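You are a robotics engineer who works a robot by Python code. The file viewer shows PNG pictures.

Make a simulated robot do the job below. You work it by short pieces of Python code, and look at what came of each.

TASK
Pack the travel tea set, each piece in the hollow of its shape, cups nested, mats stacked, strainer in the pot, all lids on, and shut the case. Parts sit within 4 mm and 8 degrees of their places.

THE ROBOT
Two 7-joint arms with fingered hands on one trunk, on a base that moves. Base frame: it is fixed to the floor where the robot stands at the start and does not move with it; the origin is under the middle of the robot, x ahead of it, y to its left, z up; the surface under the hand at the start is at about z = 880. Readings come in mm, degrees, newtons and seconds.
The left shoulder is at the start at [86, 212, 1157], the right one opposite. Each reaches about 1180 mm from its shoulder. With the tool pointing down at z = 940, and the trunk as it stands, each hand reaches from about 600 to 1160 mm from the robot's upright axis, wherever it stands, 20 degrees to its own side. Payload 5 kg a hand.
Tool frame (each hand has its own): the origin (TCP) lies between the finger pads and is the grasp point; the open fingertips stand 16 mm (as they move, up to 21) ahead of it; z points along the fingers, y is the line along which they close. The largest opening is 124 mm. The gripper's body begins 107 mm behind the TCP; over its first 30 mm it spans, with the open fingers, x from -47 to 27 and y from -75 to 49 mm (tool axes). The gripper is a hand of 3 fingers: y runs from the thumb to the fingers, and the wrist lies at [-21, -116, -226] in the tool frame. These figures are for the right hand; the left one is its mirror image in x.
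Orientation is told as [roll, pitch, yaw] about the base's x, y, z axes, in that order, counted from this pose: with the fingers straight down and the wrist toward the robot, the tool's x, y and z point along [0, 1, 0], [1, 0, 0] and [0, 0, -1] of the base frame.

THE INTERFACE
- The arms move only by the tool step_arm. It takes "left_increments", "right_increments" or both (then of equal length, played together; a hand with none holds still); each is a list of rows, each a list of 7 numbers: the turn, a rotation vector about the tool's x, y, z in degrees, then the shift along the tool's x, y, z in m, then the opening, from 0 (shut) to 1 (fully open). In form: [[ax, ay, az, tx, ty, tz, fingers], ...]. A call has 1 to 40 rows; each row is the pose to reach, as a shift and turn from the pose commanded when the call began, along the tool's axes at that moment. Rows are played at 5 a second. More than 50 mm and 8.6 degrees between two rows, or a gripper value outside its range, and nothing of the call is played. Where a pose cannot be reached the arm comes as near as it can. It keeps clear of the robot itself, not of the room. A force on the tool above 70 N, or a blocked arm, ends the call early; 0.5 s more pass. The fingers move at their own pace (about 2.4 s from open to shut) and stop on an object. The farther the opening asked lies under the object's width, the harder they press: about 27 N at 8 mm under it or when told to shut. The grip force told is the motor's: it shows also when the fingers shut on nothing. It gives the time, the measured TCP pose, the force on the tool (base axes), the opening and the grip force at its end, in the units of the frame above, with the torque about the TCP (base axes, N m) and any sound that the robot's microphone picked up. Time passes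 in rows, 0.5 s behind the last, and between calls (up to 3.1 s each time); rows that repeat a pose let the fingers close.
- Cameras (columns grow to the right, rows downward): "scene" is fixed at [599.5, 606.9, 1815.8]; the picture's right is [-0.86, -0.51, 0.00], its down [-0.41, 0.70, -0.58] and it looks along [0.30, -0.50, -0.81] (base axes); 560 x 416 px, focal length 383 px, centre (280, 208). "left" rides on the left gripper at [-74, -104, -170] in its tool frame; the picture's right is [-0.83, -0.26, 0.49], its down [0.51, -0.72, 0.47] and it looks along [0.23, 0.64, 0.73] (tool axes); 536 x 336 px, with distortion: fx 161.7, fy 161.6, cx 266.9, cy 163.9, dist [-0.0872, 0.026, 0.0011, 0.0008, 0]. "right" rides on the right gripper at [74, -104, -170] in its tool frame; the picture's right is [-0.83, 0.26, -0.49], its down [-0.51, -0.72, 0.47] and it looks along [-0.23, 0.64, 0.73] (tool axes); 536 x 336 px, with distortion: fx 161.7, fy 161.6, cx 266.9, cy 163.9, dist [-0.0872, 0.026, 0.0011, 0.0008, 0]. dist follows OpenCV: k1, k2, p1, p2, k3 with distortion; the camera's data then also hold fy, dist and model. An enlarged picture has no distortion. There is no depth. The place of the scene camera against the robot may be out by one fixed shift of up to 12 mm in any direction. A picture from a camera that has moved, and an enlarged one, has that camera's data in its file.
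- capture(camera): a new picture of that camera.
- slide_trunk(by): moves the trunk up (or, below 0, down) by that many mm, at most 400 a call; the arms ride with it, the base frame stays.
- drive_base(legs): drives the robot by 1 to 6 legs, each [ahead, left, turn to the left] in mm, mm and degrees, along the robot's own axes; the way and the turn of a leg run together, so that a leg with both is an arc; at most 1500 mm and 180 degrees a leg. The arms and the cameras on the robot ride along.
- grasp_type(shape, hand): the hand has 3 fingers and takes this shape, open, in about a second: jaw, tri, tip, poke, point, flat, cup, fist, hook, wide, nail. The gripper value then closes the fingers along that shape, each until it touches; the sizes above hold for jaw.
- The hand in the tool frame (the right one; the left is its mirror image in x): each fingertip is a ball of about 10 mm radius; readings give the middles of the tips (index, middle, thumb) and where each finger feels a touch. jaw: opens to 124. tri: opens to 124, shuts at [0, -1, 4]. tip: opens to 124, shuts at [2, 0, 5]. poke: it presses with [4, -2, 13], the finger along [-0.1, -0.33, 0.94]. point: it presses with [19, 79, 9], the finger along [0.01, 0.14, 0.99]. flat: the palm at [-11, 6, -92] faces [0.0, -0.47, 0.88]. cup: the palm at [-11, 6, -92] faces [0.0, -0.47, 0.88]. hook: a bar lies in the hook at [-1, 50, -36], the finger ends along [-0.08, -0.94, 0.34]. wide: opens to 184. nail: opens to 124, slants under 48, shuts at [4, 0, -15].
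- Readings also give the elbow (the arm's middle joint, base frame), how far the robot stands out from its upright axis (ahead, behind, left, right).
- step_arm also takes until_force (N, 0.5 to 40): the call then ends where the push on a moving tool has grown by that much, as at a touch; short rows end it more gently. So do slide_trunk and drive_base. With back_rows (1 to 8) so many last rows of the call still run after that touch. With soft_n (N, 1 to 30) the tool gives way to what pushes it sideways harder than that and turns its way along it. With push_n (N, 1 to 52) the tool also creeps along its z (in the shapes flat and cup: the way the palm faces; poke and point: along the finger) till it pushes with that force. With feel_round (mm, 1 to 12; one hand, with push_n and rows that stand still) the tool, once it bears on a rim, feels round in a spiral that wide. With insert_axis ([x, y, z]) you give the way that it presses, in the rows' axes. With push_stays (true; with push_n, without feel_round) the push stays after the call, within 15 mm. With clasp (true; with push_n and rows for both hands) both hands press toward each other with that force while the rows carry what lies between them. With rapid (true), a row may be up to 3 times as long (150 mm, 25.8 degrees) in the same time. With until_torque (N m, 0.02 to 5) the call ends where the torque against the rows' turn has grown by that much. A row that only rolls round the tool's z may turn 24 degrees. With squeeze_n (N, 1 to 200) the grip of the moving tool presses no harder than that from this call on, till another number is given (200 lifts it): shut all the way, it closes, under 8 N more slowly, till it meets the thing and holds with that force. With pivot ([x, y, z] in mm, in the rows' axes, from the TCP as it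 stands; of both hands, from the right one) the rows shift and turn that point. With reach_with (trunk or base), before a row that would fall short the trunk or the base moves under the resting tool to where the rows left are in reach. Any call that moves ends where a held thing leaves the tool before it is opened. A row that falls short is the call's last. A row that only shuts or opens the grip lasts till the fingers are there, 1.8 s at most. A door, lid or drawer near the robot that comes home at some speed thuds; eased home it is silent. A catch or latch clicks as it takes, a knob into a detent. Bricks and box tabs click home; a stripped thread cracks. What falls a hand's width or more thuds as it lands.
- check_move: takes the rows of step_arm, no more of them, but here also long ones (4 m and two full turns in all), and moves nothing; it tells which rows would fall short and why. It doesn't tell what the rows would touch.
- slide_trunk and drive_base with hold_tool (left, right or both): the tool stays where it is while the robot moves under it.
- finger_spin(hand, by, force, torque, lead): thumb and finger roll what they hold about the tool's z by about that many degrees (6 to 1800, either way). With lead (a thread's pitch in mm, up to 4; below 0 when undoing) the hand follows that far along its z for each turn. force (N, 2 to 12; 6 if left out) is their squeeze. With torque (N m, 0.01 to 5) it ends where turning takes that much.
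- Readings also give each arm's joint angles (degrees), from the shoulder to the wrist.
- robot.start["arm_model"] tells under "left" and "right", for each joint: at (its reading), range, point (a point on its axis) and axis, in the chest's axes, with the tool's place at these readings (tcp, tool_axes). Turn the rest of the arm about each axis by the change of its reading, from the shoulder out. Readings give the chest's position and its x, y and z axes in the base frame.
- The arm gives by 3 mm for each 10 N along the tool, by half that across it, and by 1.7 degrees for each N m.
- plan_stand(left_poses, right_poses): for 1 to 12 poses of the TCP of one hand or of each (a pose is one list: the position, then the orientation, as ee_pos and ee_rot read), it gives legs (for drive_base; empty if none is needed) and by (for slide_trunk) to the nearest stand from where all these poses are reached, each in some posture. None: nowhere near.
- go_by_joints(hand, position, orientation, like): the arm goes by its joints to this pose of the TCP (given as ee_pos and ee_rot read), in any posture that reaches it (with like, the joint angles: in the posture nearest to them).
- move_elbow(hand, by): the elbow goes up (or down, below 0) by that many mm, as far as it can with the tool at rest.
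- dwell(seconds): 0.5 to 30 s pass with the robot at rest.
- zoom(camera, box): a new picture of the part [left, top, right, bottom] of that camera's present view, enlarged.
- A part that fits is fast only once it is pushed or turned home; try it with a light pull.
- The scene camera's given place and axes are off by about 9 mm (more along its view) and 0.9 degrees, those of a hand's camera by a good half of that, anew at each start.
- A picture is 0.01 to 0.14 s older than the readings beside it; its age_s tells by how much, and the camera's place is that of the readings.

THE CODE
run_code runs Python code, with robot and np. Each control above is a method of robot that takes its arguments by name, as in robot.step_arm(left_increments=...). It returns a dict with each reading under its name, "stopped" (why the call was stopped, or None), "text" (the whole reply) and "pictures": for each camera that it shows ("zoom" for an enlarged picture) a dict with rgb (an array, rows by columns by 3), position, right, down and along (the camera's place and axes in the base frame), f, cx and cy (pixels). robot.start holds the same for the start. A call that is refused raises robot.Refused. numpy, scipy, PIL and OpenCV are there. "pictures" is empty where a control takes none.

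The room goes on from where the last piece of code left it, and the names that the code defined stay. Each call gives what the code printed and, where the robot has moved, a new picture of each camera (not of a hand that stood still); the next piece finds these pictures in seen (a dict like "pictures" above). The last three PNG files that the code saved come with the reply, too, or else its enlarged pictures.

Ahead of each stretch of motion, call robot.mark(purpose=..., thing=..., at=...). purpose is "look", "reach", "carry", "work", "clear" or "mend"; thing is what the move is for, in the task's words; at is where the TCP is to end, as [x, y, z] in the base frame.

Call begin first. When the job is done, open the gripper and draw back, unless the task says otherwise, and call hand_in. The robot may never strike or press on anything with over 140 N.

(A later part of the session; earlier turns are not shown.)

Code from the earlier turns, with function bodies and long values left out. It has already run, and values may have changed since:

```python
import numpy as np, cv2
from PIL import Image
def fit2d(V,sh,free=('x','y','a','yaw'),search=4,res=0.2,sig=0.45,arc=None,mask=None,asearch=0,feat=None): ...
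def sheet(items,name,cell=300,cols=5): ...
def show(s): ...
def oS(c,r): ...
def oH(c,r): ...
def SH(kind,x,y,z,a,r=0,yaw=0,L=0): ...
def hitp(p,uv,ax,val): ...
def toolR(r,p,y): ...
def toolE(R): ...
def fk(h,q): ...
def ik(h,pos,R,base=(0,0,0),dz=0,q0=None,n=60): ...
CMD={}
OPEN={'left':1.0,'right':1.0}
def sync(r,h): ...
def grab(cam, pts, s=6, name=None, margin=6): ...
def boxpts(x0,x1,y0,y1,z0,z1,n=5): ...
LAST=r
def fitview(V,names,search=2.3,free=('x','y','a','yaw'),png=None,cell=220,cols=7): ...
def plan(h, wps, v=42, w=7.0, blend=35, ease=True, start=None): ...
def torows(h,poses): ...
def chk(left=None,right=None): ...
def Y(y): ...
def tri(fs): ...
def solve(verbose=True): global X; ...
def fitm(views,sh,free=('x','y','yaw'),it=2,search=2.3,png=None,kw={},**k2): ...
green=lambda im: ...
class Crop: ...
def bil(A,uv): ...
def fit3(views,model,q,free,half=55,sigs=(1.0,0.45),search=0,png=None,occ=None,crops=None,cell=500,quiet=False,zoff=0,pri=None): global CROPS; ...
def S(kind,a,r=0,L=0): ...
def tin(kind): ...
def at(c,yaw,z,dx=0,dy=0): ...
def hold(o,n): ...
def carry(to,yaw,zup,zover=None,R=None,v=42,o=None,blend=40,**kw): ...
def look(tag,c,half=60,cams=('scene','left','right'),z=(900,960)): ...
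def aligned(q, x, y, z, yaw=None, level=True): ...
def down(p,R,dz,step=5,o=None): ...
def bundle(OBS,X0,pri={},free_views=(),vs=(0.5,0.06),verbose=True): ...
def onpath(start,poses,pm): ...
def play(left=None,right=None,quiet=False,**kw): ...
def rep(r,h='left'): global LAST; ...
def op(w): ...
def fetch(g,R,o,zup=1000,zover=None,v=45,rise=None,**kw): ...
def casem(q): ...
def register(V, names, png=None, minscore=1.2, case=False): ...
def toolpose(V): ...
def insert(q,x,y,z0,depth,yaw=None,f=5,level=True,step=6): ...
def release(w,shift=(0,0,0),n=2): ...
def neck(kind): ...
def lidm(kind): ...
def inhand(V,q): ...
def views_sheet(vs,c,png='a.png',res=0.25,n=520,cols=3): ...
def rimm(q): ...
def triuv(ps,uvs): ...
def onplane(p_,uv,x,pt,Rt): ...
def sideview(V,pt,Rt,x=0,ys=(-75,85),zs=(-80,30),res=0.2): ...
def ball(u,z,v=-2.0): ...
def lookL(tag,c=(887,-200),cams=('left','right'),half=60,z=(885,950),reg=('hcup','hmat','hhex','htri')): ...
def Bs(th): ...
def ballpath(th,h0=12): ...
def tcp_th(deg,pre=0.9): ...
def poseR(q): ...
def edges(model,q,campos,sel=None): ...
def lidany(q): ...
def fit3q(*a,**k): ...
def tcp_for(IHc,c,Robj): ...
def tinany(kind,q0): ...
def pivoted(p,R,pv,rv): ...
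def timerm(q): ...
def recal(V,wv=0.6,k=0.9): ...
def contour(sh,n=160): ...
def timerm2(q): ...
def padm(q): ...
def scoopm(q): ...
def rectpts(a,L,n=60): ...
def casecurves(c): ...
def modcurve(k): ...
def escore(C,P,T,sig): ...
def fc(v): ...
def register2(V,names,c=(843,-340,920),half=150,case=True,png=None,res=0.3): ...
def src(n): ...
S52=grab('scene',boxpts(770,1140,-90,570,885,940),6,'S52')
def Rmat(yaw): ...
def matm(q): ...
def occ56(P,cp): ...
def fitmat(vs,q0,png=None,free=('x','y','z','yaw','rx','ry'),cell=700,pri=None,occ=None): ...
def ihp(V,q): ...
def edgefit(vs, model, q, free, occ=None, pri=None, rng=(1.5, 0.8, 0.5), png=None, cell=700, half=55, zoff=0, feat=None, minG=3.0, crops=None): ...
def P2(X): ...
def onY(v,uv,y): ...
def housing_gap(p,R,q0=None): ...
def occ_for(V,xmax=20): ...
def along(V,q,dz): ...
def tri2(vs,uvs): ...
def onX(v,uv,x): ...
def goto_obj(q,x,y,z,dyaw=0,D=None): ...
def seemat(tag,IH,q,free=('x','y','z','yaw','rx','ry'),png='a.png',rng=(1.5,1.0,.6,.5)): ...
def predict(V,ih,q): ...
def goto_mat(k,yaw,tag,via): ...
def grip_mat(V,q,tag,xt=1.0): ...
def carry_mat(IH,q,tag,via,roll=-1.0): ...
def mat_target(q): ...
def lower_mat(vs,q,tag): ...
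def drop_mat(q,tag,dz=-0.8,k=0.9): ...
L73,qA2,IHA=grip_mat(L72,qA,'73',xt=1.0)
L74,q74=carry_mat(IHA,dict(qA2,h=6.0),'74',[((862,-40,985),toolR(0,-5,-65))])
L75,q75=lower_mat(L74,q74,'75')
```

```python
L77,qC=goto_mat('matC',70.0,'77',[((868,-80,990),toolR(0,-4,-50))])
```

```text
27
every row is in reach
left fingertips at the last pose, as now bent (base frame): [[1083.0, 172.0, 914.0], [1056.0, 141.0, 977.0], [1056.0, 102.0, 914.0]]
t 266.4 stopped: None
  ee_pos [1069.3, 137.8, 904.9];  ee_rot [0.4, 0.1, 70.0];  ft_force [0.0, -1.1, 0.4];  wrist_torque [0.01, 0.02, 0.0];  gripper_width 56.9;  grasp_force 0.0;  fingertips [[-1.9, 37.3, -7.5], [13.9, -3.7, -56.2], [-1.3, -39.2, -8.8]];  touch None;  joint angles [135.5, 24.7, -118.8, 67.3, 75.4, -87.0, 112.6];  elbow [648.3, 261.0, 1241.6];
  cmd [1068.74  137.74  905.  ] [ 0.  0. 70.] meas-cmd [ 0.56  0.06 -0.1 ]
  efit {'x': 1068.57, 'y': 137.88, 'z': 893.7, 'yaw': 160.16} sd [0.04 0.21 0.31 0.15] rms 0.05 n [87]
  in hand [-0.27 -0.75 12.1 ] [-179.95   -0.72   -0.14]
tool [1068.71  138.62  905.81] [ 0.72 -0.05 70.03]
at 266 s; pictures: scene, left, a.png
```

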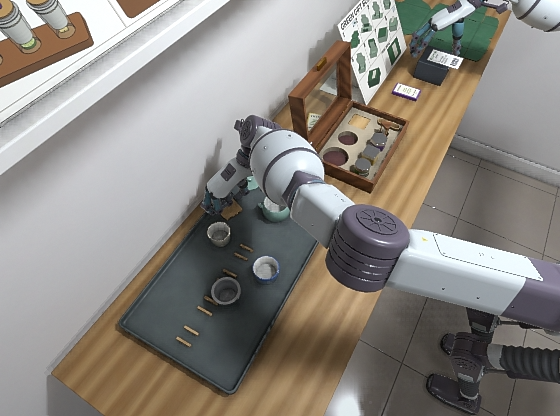

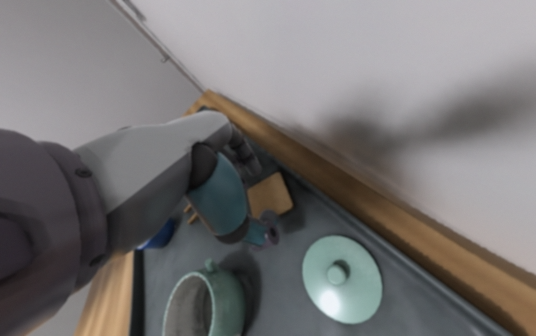

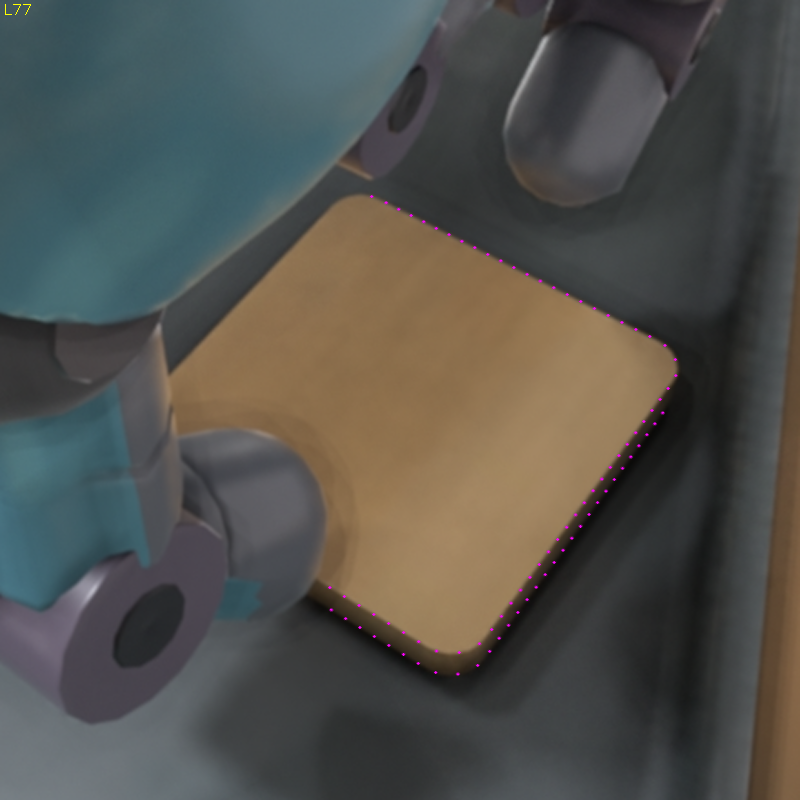

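```python
L77b=grab('left',np.vstack([boxpts(1030,1115,-20,65,885,910),boxpts(890,1000,25,130,885,940)]),5,'L77b')
qC=dict(qC,z=qC['z']-0.6)
L78,qC2,IHC=grip_mat(L77,qC,'78',xt=1.0)
```

```text
t 268.4 stopped: None
  ee_pos [1069.4, 137.1, 885.7];  ee_rot [0.1, 0.0, 70.2];  ft_force [-2.8, -0.5, 13.5];  wrist_torque [-0.07, 0.05, 0.06];  gripper_width 52.4;  grasp_force 5.4;  fingertips [[-3.3, 35.6, -12.2], [13.5, -4.6, -62.9], [-1.5, -36.0, -12.9]];  touch [[-5.3, 30.4, -3.1], None, [1.5, -30.2, -2.4]];  joint angles [134.0, 24.2, -119.4, 66.6, 75.0, -85.5, 113.5];  elbow [649.2, 260.2, 1231.1];
  cmd [1069.81  136.98  876.9 ] [ 0.    0.   70.11] meas-cmd [-0.41  0.12  8.8 ]
t 270.5 stopped: None
  ee_pos [1070.2, 137.3, 901.4];  ee_rot [0.2, 0.0, 69.9];  ft_force [-0.1, 0.0, -1.1];  wrist_torque [-0.04, 0.01, 0.01];  gripper_width 51.7;  grasp_force 10.1;  fingertips [[-3.4, 33.8, -12.1], [13.3, -2.1, -71.3], [-2.3, -34.8, -12.8]];  touch [[3.3, 29.0, -2.4], None, [3.2, -28.8, -2.0]];  joint angles [134.9, 24.5, -118.5, 66.9, 75.1, -86.9, 112.6];  elbow [646.4, 262.2, 1239.8];
  cmd [1069.81  136.98  901.3 ] [ 0.    0.   70.11] meas-cmd [0.39 0.32 0.1 ]
  predicted [1070.33  137.58  905.71] [  1.66   5.49 158.74]
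  efit {'x': 1070.37, 'y': 137.39, 'z': 905.77, 'yaw': 159.78, 'rx': 1.1, 'ry': 3.18} sd [0.05 0.31 0.47 0.17 0.3  0.42] rms 0.08 n [75]
  in hand [ 0.91  0.63 -4.36] [-179.88    2.74    0.35]
at 270 s; pictures: scene, left, a.png
```

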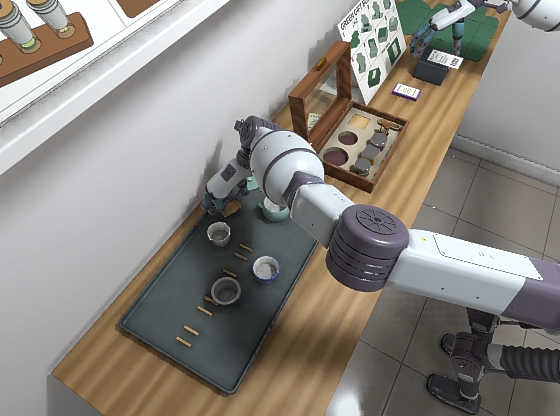

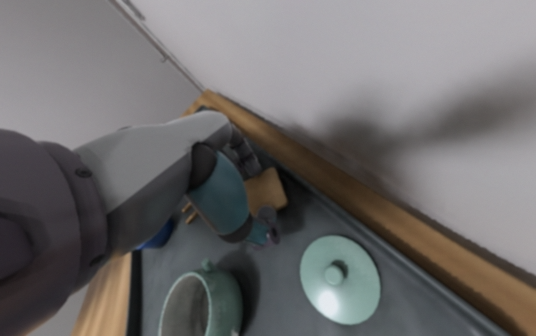

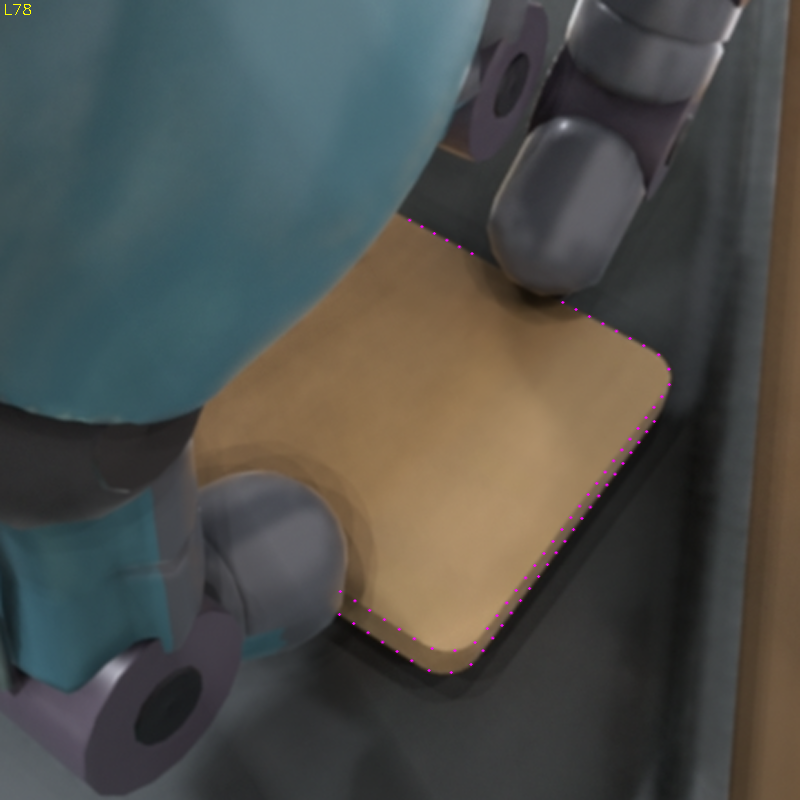

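```python
L79,q79=carry_mat(IHC,dict(qC2,h=6.0),'79',[((866,-60,985),toolR(0,-5,-50))])
```

```text
[ 888.42 -378.28  920.11] [ -1.    -9.2  -89.24] 12.410821942721661
27
every row is in reach
left fingertips at the last pose, as now bent (base frame): [[886.0, -410.0, 939.0], [902.0, -364.0, 991.0], [886.0, -341.0, 929.0]]
t 276.4 stopped: None
  ee_pos [887.9, -378.3, 921.4];  ee_rot [-1.5, -8.9, -89.3];  ft_force [0.0, -0.5, 0.7];  wrist_torque [0.0, 0.03, -0.02];  gripper_width 51.7;  grasp_force 10.3;  fingertips [[-3.4, 33.8, -12.1], [13.3, -2.1, -71.3], [-2.3, -34.8, -12.8]];  touch [[3.7, 28.8, -2.8], None, [2.9, -29.2, -2.3]];  joint angles [121.7, 11.1, -93.2, 74.6, 117.0, -47.2, -36.8];  elbow [684.3, 146.7, 1151.6];
  cmd [ 888.42 -378.28  920.11] [ -1.    -9.2  -89.24] meas-cmd [-0.52 -0.02  1.29]
L79 reg2 [-1.2   1.81  0.06 -0.02  0.03  0.03]
R79 reg2 [-0.26  0.39 -0.12 -0.03 -0.   -0.02]
  predicted [ 888.8  -378.13  925.47] [-8.87 -1.71  0.72]
  efit {'x': 888.75, 'y': -377.95, 'z': 925.68, 'yaw': 1.26, 'rx': -8.54, 'ry': -4.08} sd [0.06 0.06 0.06 0.16 0.12 0.15] rms 0.09 n [52, 81]
  in hand [ 0.85  0.48 -4.6 ] [-179.6     5.09    0.18]
  efit {'x': 888.79, 'y': -377.96, 'yaw': 1.25} sd [0.08 0.09 0.22] rms 0.07 n [53]
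  efit {'x': 888.71, 'y': -377.96, 'yaw': 1.09} sd [0.07 0.08 0.22] rms 0.11 n [81]
at 276 s; pictures: scene, left, a.png
```

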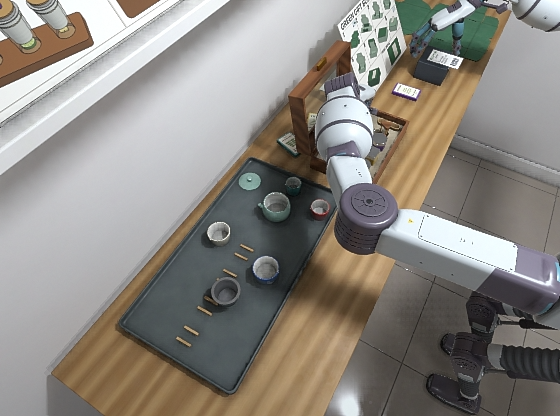

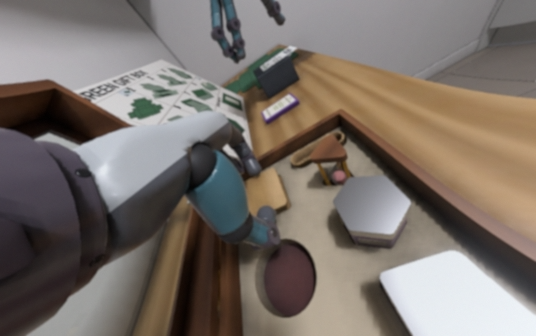

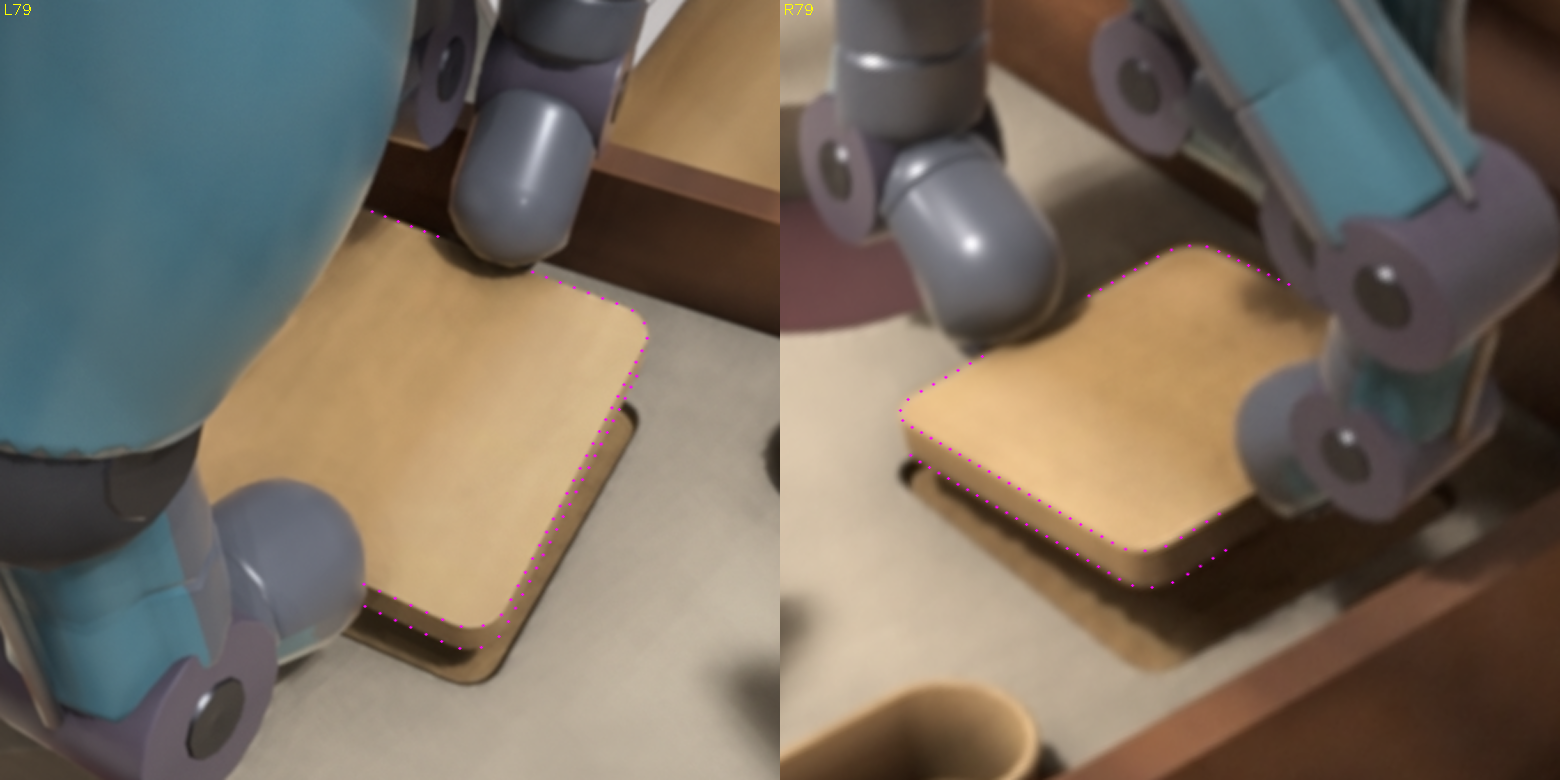

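```python
def mat_target(q): return 888.9,-377.7,0.7
L80,q80=lower_mat(L79,dict(q79,x=q79['x']+0.35,y=q79['y']+0.3),'80')
```

```text
down 8.401950522766356 888.9 -377.7 0.7
t 277.4 stopped: None
  ee_pos [888.9, -377.1, 913.5];  ee_rot [-1.2, -9.5, -89.8];  ft_force [0.6, -0.2, 0.0];  wrist_torque [0.01, -0.02, -0.02];  gripper_width 51.7;  grasp_force 10.3;  fingertips [[-3.4, 33.8, -12.1], [13.3, -2.1, -71.3], [-2.3, -34.8, -12.8]];  touch [[3.2, 28.9, -4.0], None, [2.8, -29.5, -2.0]];  joint angles [120.7, 11.2, -92.8, 74.4, 116.8, -47.0, -38.0];  elbow [682.8, 150.6, 1142.1];
  cmd [ 888.22 -378.33  911.71] [ -1.   -9.2 -89.8] meas-cmd [0.68 1.23 1.79]
L80 reg2 [-1.49  0.58  0.67 -0.   -0.01 -0.03]
R80 reg2 [-0.14  0.57 -0.4  -0.03  0.   -0.02]
  predicted [ 889.82 -376.86  918.32] [-9.06 -4.36  0.76]
  efit {'x': 889.5, 'y': -377.3, 'z': 918.07, 'yaw': 0.41, 'rx': -9.24, 'ry': -2.99} sd [0.06 0.07 0.06 0.17 0.13 0.16] rms 0.16 n [51, 83]
  in hand [ 0.88  0.58 -4.32] [-179.75    3.74    0.31]
  efit {'x': 889.53, 'y': -377.35, 'yaw': 0.29} sd [0.07 0.09 0.22] rms 0.12 n [50]
  efit {'x': 889.47, 'y': -377.28, 'yaw': 0.67} sd [0.09 0.09 0.25] rms 0.16 n [83]
at 277 s; pictures: scene, left, a.png
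```

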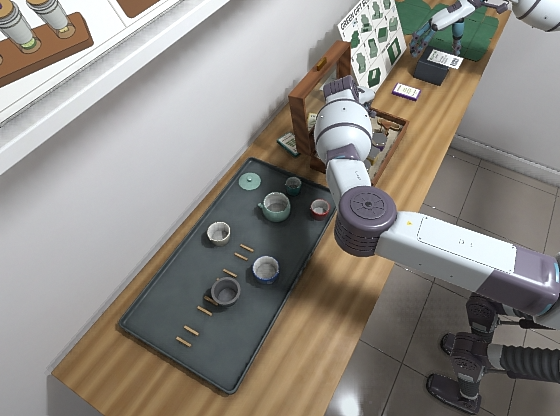

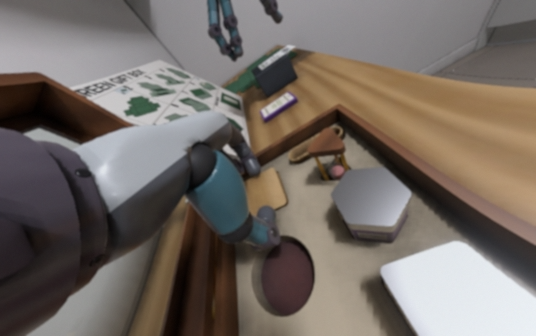

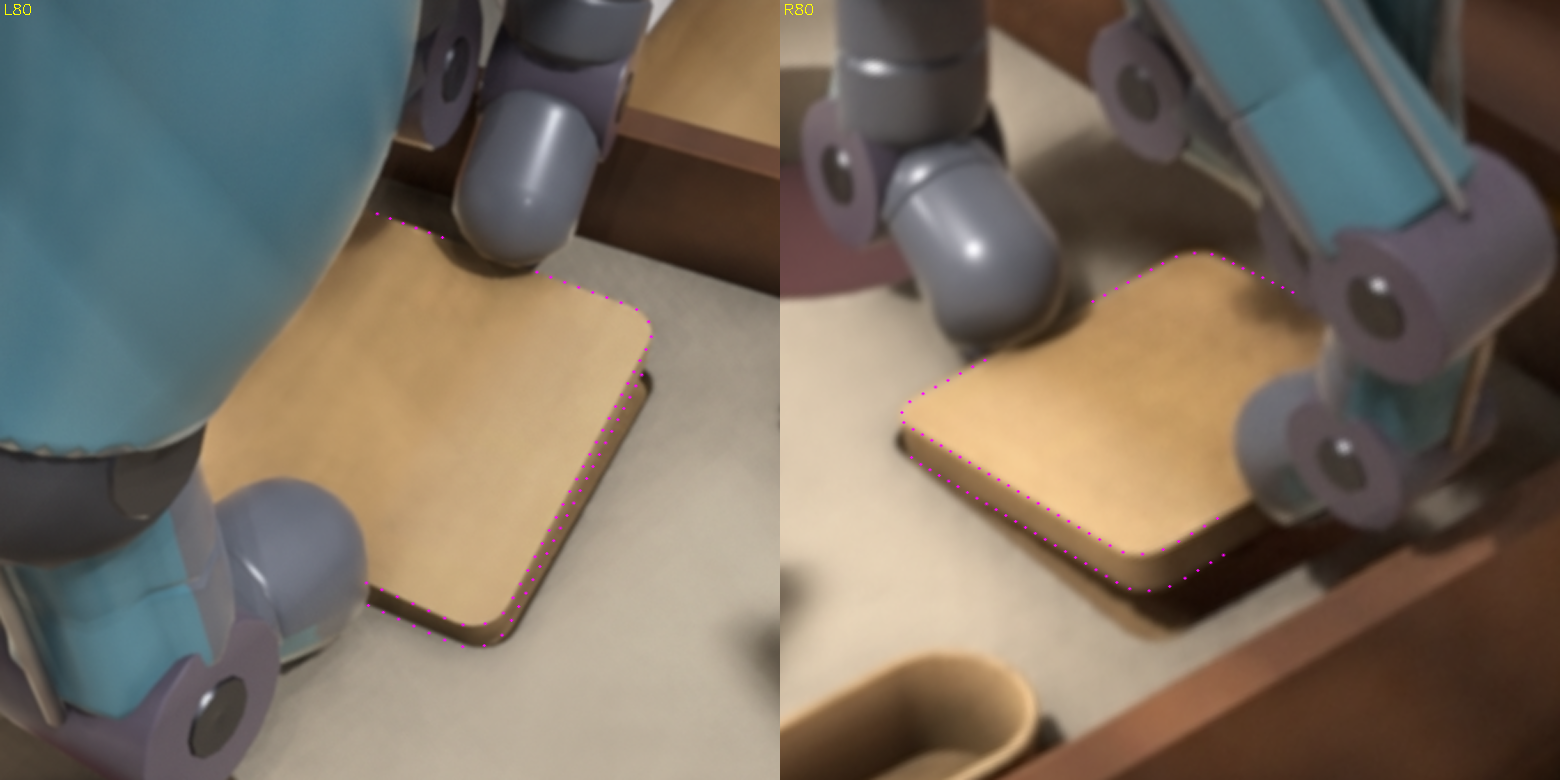

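```python
def mat_target(q): return 889.15,-377.55,0.55
L81=drop_mat(q80,'81',dz=-1.0)
def occ81(P,cp): return np.zeros(len(P),bool)
q81=edgefit(L81,matm,dict(q80,x=889.5,y=-378.8,z=912,rx=0,ry=0,yaw=0.5),('x','y','z','yaw','rx','ry'),occ=occ_for(L81[0]),png='b.png',cell=780,half=55)
```

```text
t 279.3 stopped: None
  ee_pos [887.5, -378.8, 918.6];  ee_rot [-1.1, -9.4, -89.8];  ft_force [0.1, -0.5, 3.0];  wrist_torque [0.08, 0.0, -0.02];  gripper_width 56.5;  grasp_force 0.1;  fingertips [[-1.5, 36.6, -7.4], [13.3, -2.1, -71.3], [-0.5, -39.1, -8.8]];  touch [None, None, [5.3, -35.0, 5.0]];  joint angles [121.7, 11.2, -93.7, 74.5, 117.9, -46.7, -38.1];  elbow [681.7, 149.8, 1152.3];
  cmd [ 887.9  -378.55  916.21] [ -1.    -9.2  -89.67] meas-cmd [-0.4  -0.25  2.39]
L81 reg2 [-0.95  0.81  0.4  -0.    0.05  0.05]
R81 reg2 [-0.15  0.53 -0.21 -0.03  0.   -0.02]
  efit {'x': 888.68, 'y': -379.26, 'z': 912.43, 'yaw': 0.29, 'rx': 0.15, 'ry': -0.19} sd [0.07 0.07 0.06 0.17 0.13 0.16] rms 0.19 n [55, 54]
at 279 s; pictures: scene, left, a.png, b.png
```

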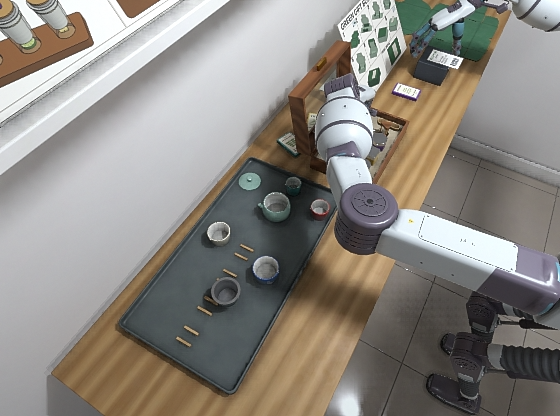

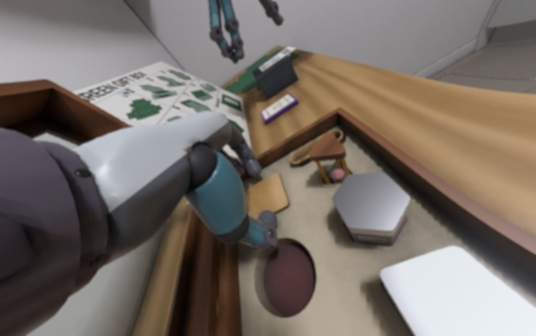

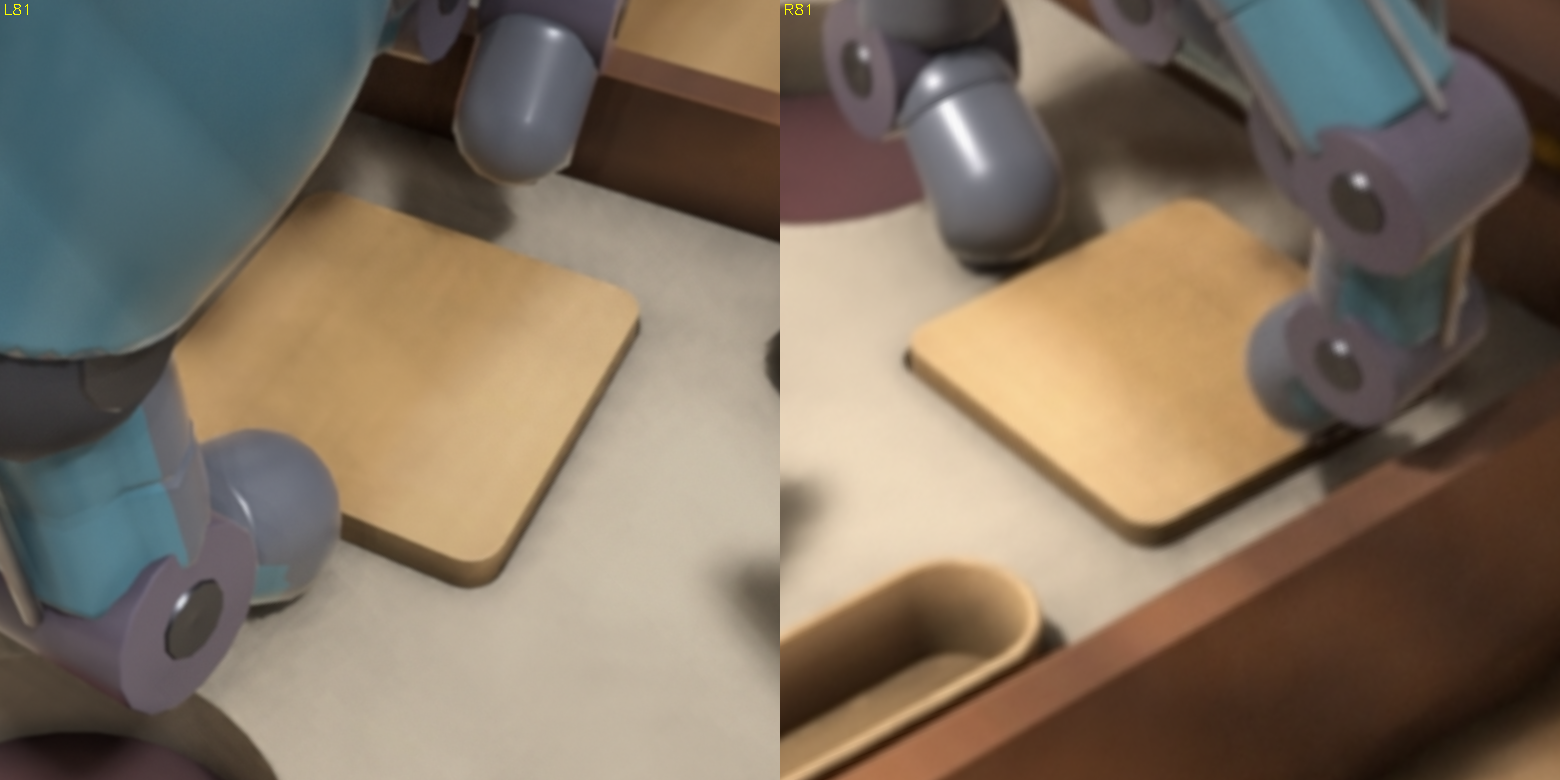

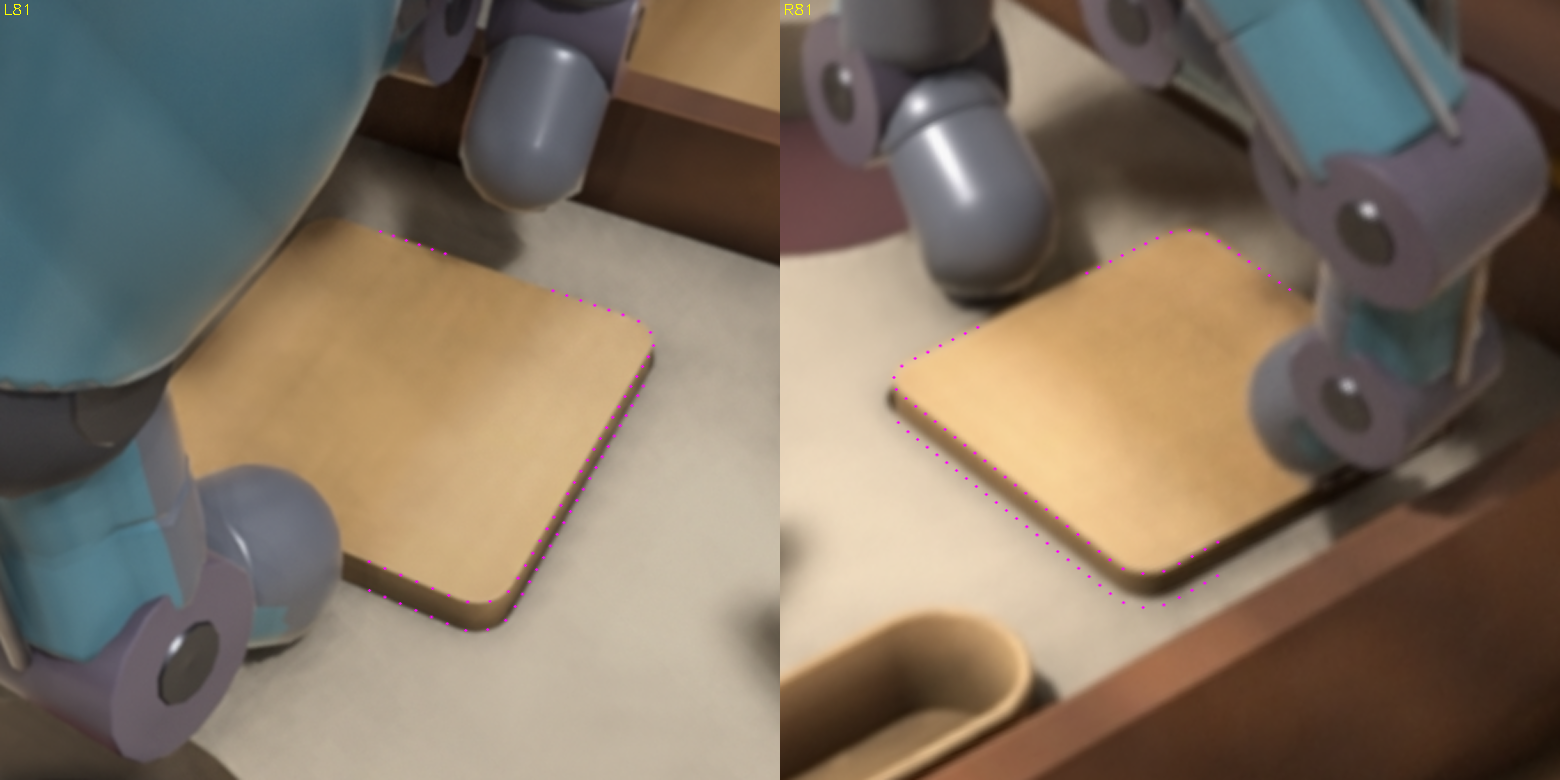

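```python
S82=grab('scene',boxpts(800,1120,-60,400,885,940),6,'S82')
def cupm(q): return [('top',S('circ',q['a']),0),('top',S('circ',q['ai']),0),('front',S('circ',q['ab']),-q['h']),('sil',S('circ',q['a']),[(q['ab'],-q['h']+1),(q['a'],-1)],12)]
CUP={}
it=[]
for k,(x,y,a) in dict(blue=(864.5,257,33.8),cream=(1030,231.6,30.3),red=(833.3,17.5,26.8),teal=(941,-18.4,23.3)).items():
    CUP[k]=fit3q([S82 if k in('blue','cream') else S52],cupm,dict(x=x,y=y,z=926.1,yaw=0,a=a,ai=a-2.3,ab=a-4,h=39.5),('x','y','a','ai','ab'),half=50,zoff=-15,png='t.png',cell=390)
    it.append((k,np.array(Image.open('t.png'))[:390,:390,:3]))
sheet(it,'a.png',390,4)
views_sheet([S82,L77b],(941,77,915),'b.png',res=0.18,n=780,cols=2)
views_sheet([S82,L77b],(1073,21,895),'c.png',res=0.14,n=780,cols=2)
```

```text
fit {'x': 863.32, 'y': 256.56, 'z': 926.1, 'yaw': 0.0, 'a': 31.96, 'ai': 31.98, 'ab': 26.29, 'h': 39.5}
  fit {'x': 1029.96, 'y': 231.6, 'z': 926.1, 'yaw': 0.0, 'a': 30.47, 'ai': 30.48, 'ab': 26.22, 'h': 39.5}
  fit {'x': 833.28, 'y': 17.38, 'z': 926.1, 'yaw': 0.0, 'a': 27.08, 'ai': 25.01, 'ab': 22.57, 'h': 39.5}
  fit {'x': 941.03, 'y': -18.47, 'z': 926.1, 'yaw': 0.0, 'a': 23.5, 'ai': 21.42, 'ab': 19.19, 'h': 39.5}
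at 279 s; pictures: a.png, b.png, c.png
```

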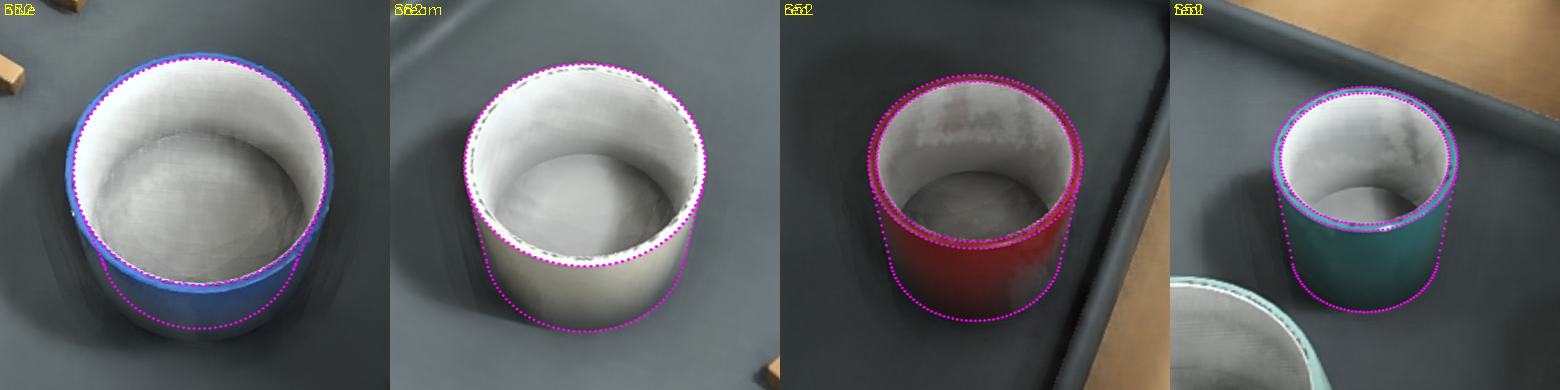

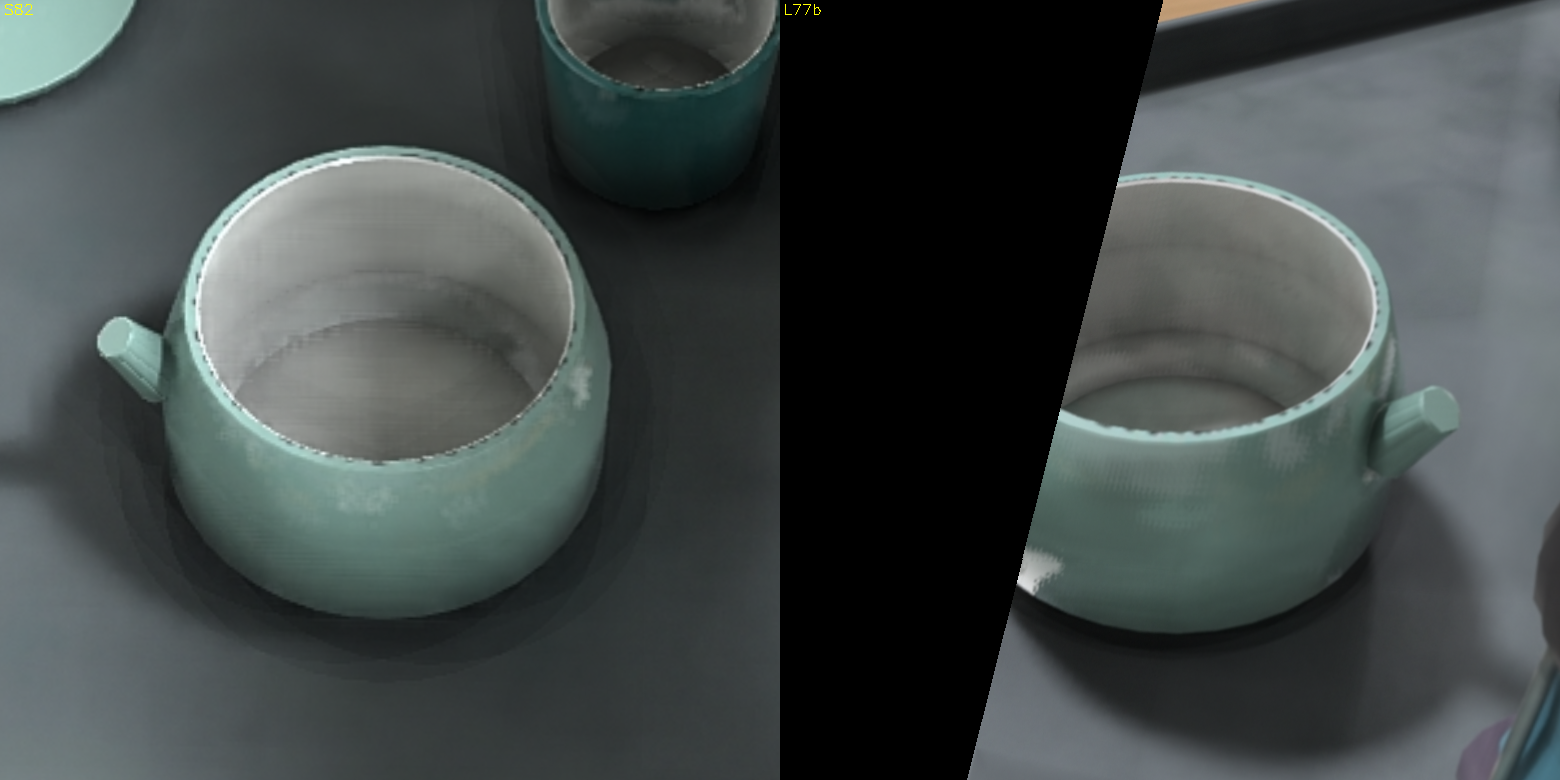

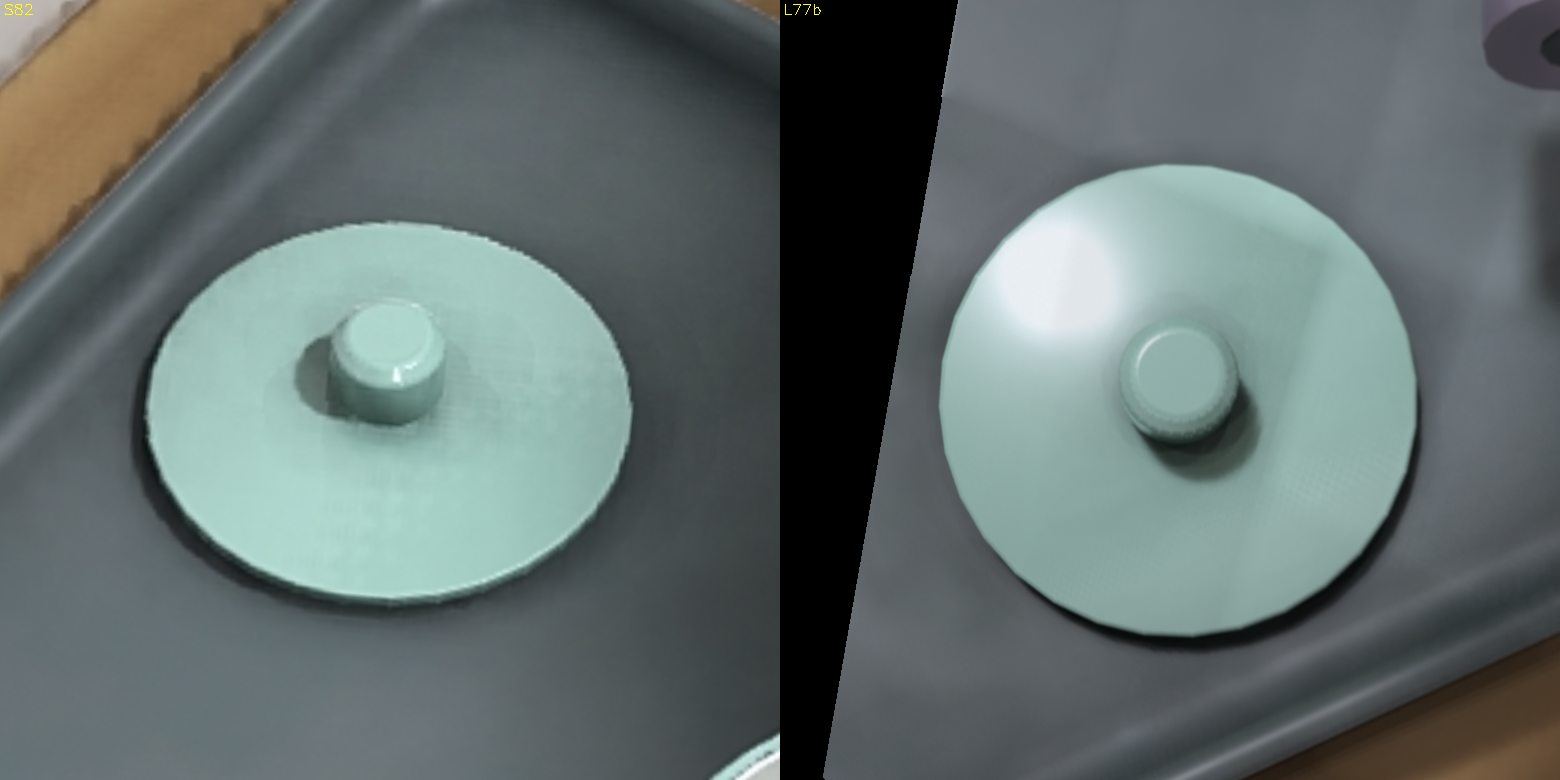

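```python
CUP['blue'].update(a=34.0,ai=32.0,ab=29.7);CUP['cream'].update(a=30.5,ai=28.5,ab=26.2);CUP['red'].update(a=27.0,ai=25.0,ab=22.7);CUP['teal'].update(a=23.5,ai=21.5,ab=19.2)
for k in CUP: CUP[k].update(rx=0,ry=0)
def rimm2(q): return [('top',S('circ',q['a']),0),('top',S('circ',q['ai']),0)]
def occ_jaw(V):
    # points hidden by the thumb and the finger tips in the left camera
    pt,Rt=toolpose(V);cam=V.pose()[0];c=Rt.T@(cam-pt);ft=np.array(V.rd['left_fingertips'])
    th=ft[2];balls=[(th,11.5),(th+[0,-8,-21],14),(th+[0,-10,-45],15),(th+[3,-8,-70],24),(th+[5,-6,-95],28)]
    def occ(P,cp):
        L=(P-pt)@Rt;c_=Rt.T@(cp-pt);out=np.zeros(len(P),bool)
        bl=balls+[(f,10.5) for f in ft[:2]]+[(f+[0,8,-20],13) for f in ft[:2]]+[(f+[0,17,-45],14) for f in ft[:2]]
        for b,r in bl:
            d=L-c_;t=np.clip(((b-c_)*d).sum(1)/(d*d).sum(1),0,1);out|=np.linalg.norm(c_+t[:,None]*d-b,axis=1)<r
        return out
    return occ
def see_cup(k,tag,png='a.png',free=('x','y','z'),q=None,model=cupm):
    q=q or CUP[k];V=grab('left',boxpts(q['x']-50,q['x']+50,q['y']-50,q['y']+50,q['z']-45,q['z']+5),5,'L'+tag)
    q=fit3q([V],model,q,free,half=55,zoff=-10,occ=occ_jaw(V),png=png,cell=700,search=1.5);ihp(V,q);return V,q
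p,R=CMD['left']
robot.mark(purpose='clear',thing='mat',at=[880.,-360.,985.])
r=play(plan('left',[((p[0]-1,p[1]+1,955),None),((876,-355,985),toolR(0,-5,-84))],v=30),squeeze_n=200)
r=robot.grasp_type(shape='jaw',hand='left');OPEN['left']=1.0
Rc=Rmat(-30);c=CUP['cream'];g=np.array([c['x'],c['y'],928.5])-Rc[:,0]*2+Rc[:,1]*0.5
rows=plan('left',[((875,-60,995),Rmat(-55),op(72)),((g[0],g[1],985),Rc,op(72)),(g,Rc,op(72))],v=45,blend=40)
print(len(rows));chk(rows)
robot.mark(purpose='reach',thing='cream cup',at=list(map(float,g)))
r=play(rows)
L83,qc=see_cup('cream','83')
```

```text
t 280.7 stopped: None
  ee_pos [875.2, -354.1, 986.6];  ee_rot [0.0, -5.1, -84.1];  ft_force [-0.6, -0.8, -0.3];  wrist_torque [-0.02, 0.01, 0.01];  gripper_width 56.5;  grasp_force 0.0;  fingertips [[-1.5, 36.6, -7.4], [12.7, -5.4, -56.9], [-1.2, -39.1, -9.4]];  touch None;  joint angles [130.4, 13.9, -96.4, 81.2, 114.2, -47.2, -24.0];  elbow [676.5, 172.9, 1217.3];
  cmd [ 876. -355.  985.] [  0.  -5. -84.] meas-cmd [-0.8  0.9  1.6]
17
every row is in reach
left fingertips at the last pose, as now bent (base frame): [[1086.0, 188.0, 927.0], [1095.0, 211.0, 926.0], [967.0, 265.0, 926.0]]
t 285.5 stopped: None
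  ee_pos [1031.1, 229.6, 927.7];  ee_rot [-0.4, -1.1, -30.2];  ft_force [-0.1, 0.2, 0.5];  wrist_torque [0.01, -0.01, -0.05];  gripper_width 72.2;  grasp_force 0.0;  fingertips [[-8.9, 45.7, 5.7], [15.8, 46.1, 5.5], [-0.2, -47.4, 3.7]];  touch None;  joint angles [135.3, 52.1, -111.1, 77.5, 106.8, -43.4, -10.3];  elbow [522.9, 450.2, 1213.5];
  cmd [1029.39  229.62  928.51] [  0.   -1.3 -30. ] meas-cmd [ 1.71 -0.02 -0.81]
  fit {'x': 1033.51, 'y': 230.07, 'z': 921.28, 'yaw': 0.0, 'a': 30.5, 'ai': 28.5, 'ab': 26.2, 'h': 39.5, 'rx': 0.0, 'ry': 0.0}
  in hand [2.19 3.03 7.55] [-179.27   -0.94   59.72]
at 285 s; pictures: scene, left, a.png
```

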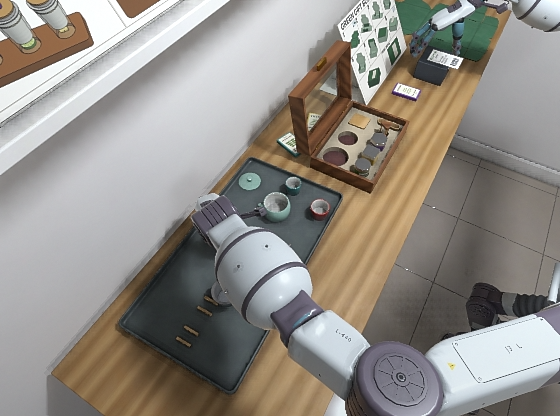

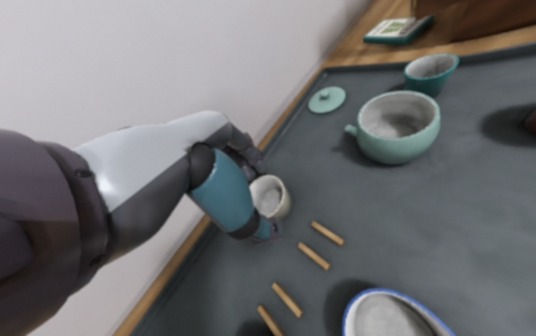

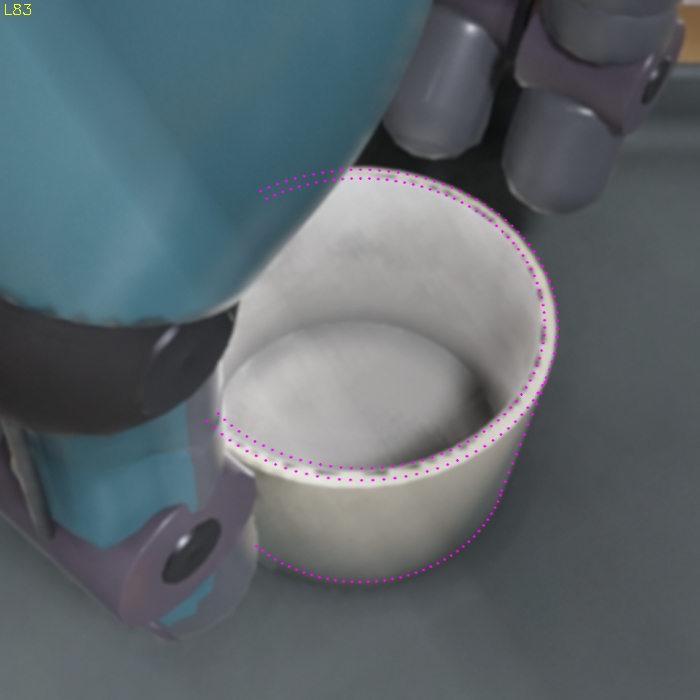

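```python
def circm(key): return lambda q:[('top',S('circ',q[key]),0)]
lum=lambda a:a.min(-1)
def fit_rim(vs,k,q,png='a.png',free=('x','y','z'),occ=None,pri=None,half=50,rng=(2.5,1.5,.8,.5)):
    return edgefit(vs,circm('a' if k=='cream' else 'ai'),q,free,occ=occ or occ_jaw(vs[0]),png=png,cell=700,half=half,feat=lum,rng=rng,pri=pri)
qc=fit_rim([L83],'cream',CUP['cream']);ihp(L83,qc);print(toolpose(L83)[0])
```

```text
efit {'x': 1029.1, 'y': 231.03, 'z': 926.39} sd [0.27 0.08 0.38] rms 0.09 n [73]
  in hand [ 0.78 -1.16  2.35] [-179.27   -0.94   59.72]
[1029.67  229.81  928.77]
at 285 s; pictures: a.png
```

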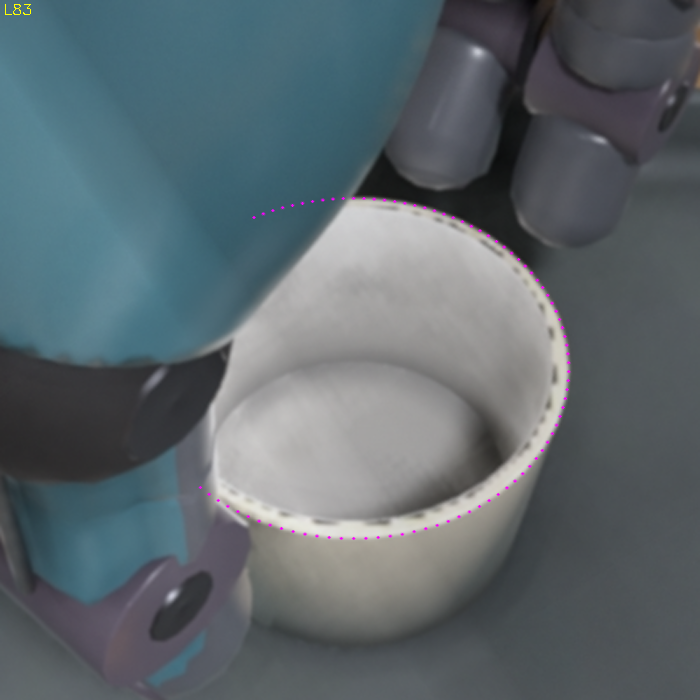

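```python
def grip_cup(V,q,sq=8,zr=0.9):
    a,b=inhand(V,q);p,R=CMD['left'];p1=p+R[:,0]*(a[0]-2.0)+R[:,1]*(a[1]+0.8)-[0,0,a[2]-zr]
    r=play([(p1,R,OPEN['left']),(p1,R,0.0),(p1,R,0.0)],squeeze_n=sq);return (np.array([2.0,-0.8,zr]),b)
def nest(k,IH,host,ztop,tag,via=(),yaw=-30,zup=None):
    # ztop: top rim of the nest so far
    Rc=Rmat(yaw);p,R=CMD['left'];zup=zup or ztop+39.5+14
    e=np.array([host['x'],host['y'],ztop+26])-Rc@IH[0]
    rows=plan('left',[((p[0],p[1],zup+8),None)]+list(via)+[((e[0],e[1],zup+8),Rc),(e,Rc)],v=34,blend=14)
    print(len(rows));robot.mark(purpose='carry',thing=k+' cup',at=list(map(float,e-[0,0,12])))
    r=play(rows)
    V=grab('left',boxpts(e[0]-55,e[0]+55,e[1]-55,e[1]+55,900,ztop+35),5,'L'+tag)
    q=predict(V,IH,CUP[k]);q.update(rx=0,ry=0,yaw=0)
    q=fit_rim([V],k,q,png='a.png',half=60);ihp(V,q);return V,q
IHk=grip_cup(L83,qc)
L84,qc2=nest('cream',IHk,CUP['blue'],926.1,'84')
```

```text
t 287.1 stopped: None
  ee_pos [1029.0, 228.7, 926.6];  ee_rot [-0.3, -1.1, -30.4];  ft_force [0.2, 0.8, 0.7];  wrist_torque [0.02, -0.01, -0.02];  gripper_width 53.5;  grasp_force 7.7;  fingertips [[-8.8, 35.3, 5.3], [16.5, 35.3, 4.3], [-0.1, -38.3, 3.6]];  touch [[-6.8, 27.8, 3.4], [14.0, 29.1, 3.7], [1.0, -30.6, 2.9]];  joint angles [135.3, 52.2, -111.2, 77.9, 106.5, -43.2, -9.9];  elbow [520.7, 452.2, 1213.7];
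  cmd [1028.47  228.74  927.06] [  0.   -1.3 -30. ] meas-cmd [ 0.53 -0.04 -0.46]
10
t 289.7 stopped: None
  ee_pos [863.2, 254.3, 954.2];  ee_rot [-0.3, -1.1, -30.4];  ft_force [-0.1, -0.3, -0.5];  wrist_torque [0.0, -0.01, 0.02];  gripper_width 53.0;  grasp_force 8.2;  fingertips [[-8.8, 35.3, 5.3], [16.5, 35.3, 4.3], [-0.1, -38.3, 3.6]];  touch [[-7.5, 28.0, 4.1], [13.7, 28.1, 4.4], [1.6, -30.0, 3.1]];  joint angles [147.0, 71.8, -116.7, 105.8, 95.2, -46.6, 2.3];  elbow [380.6, 537.2, 1214.2];
  cmd [862.99 254.43 953.02] [  0.   -1.3 -30. ] meas-cmd [ 0.21 -0.13  1.18]
  predicted [862.06 256.77 954.18] [ 0.17 -0.09  0.11]
  efit {'x': 862.5, 'y': 256.97, 'z': 954.53} sd [0.43 0.1  0.6 ] rms 0.05 n [51]
  in hand [ 2.4  -0.51  0.56] [-179.44   -1.03   59.83]
at 290 s; pictures: scene, left, a.png
```

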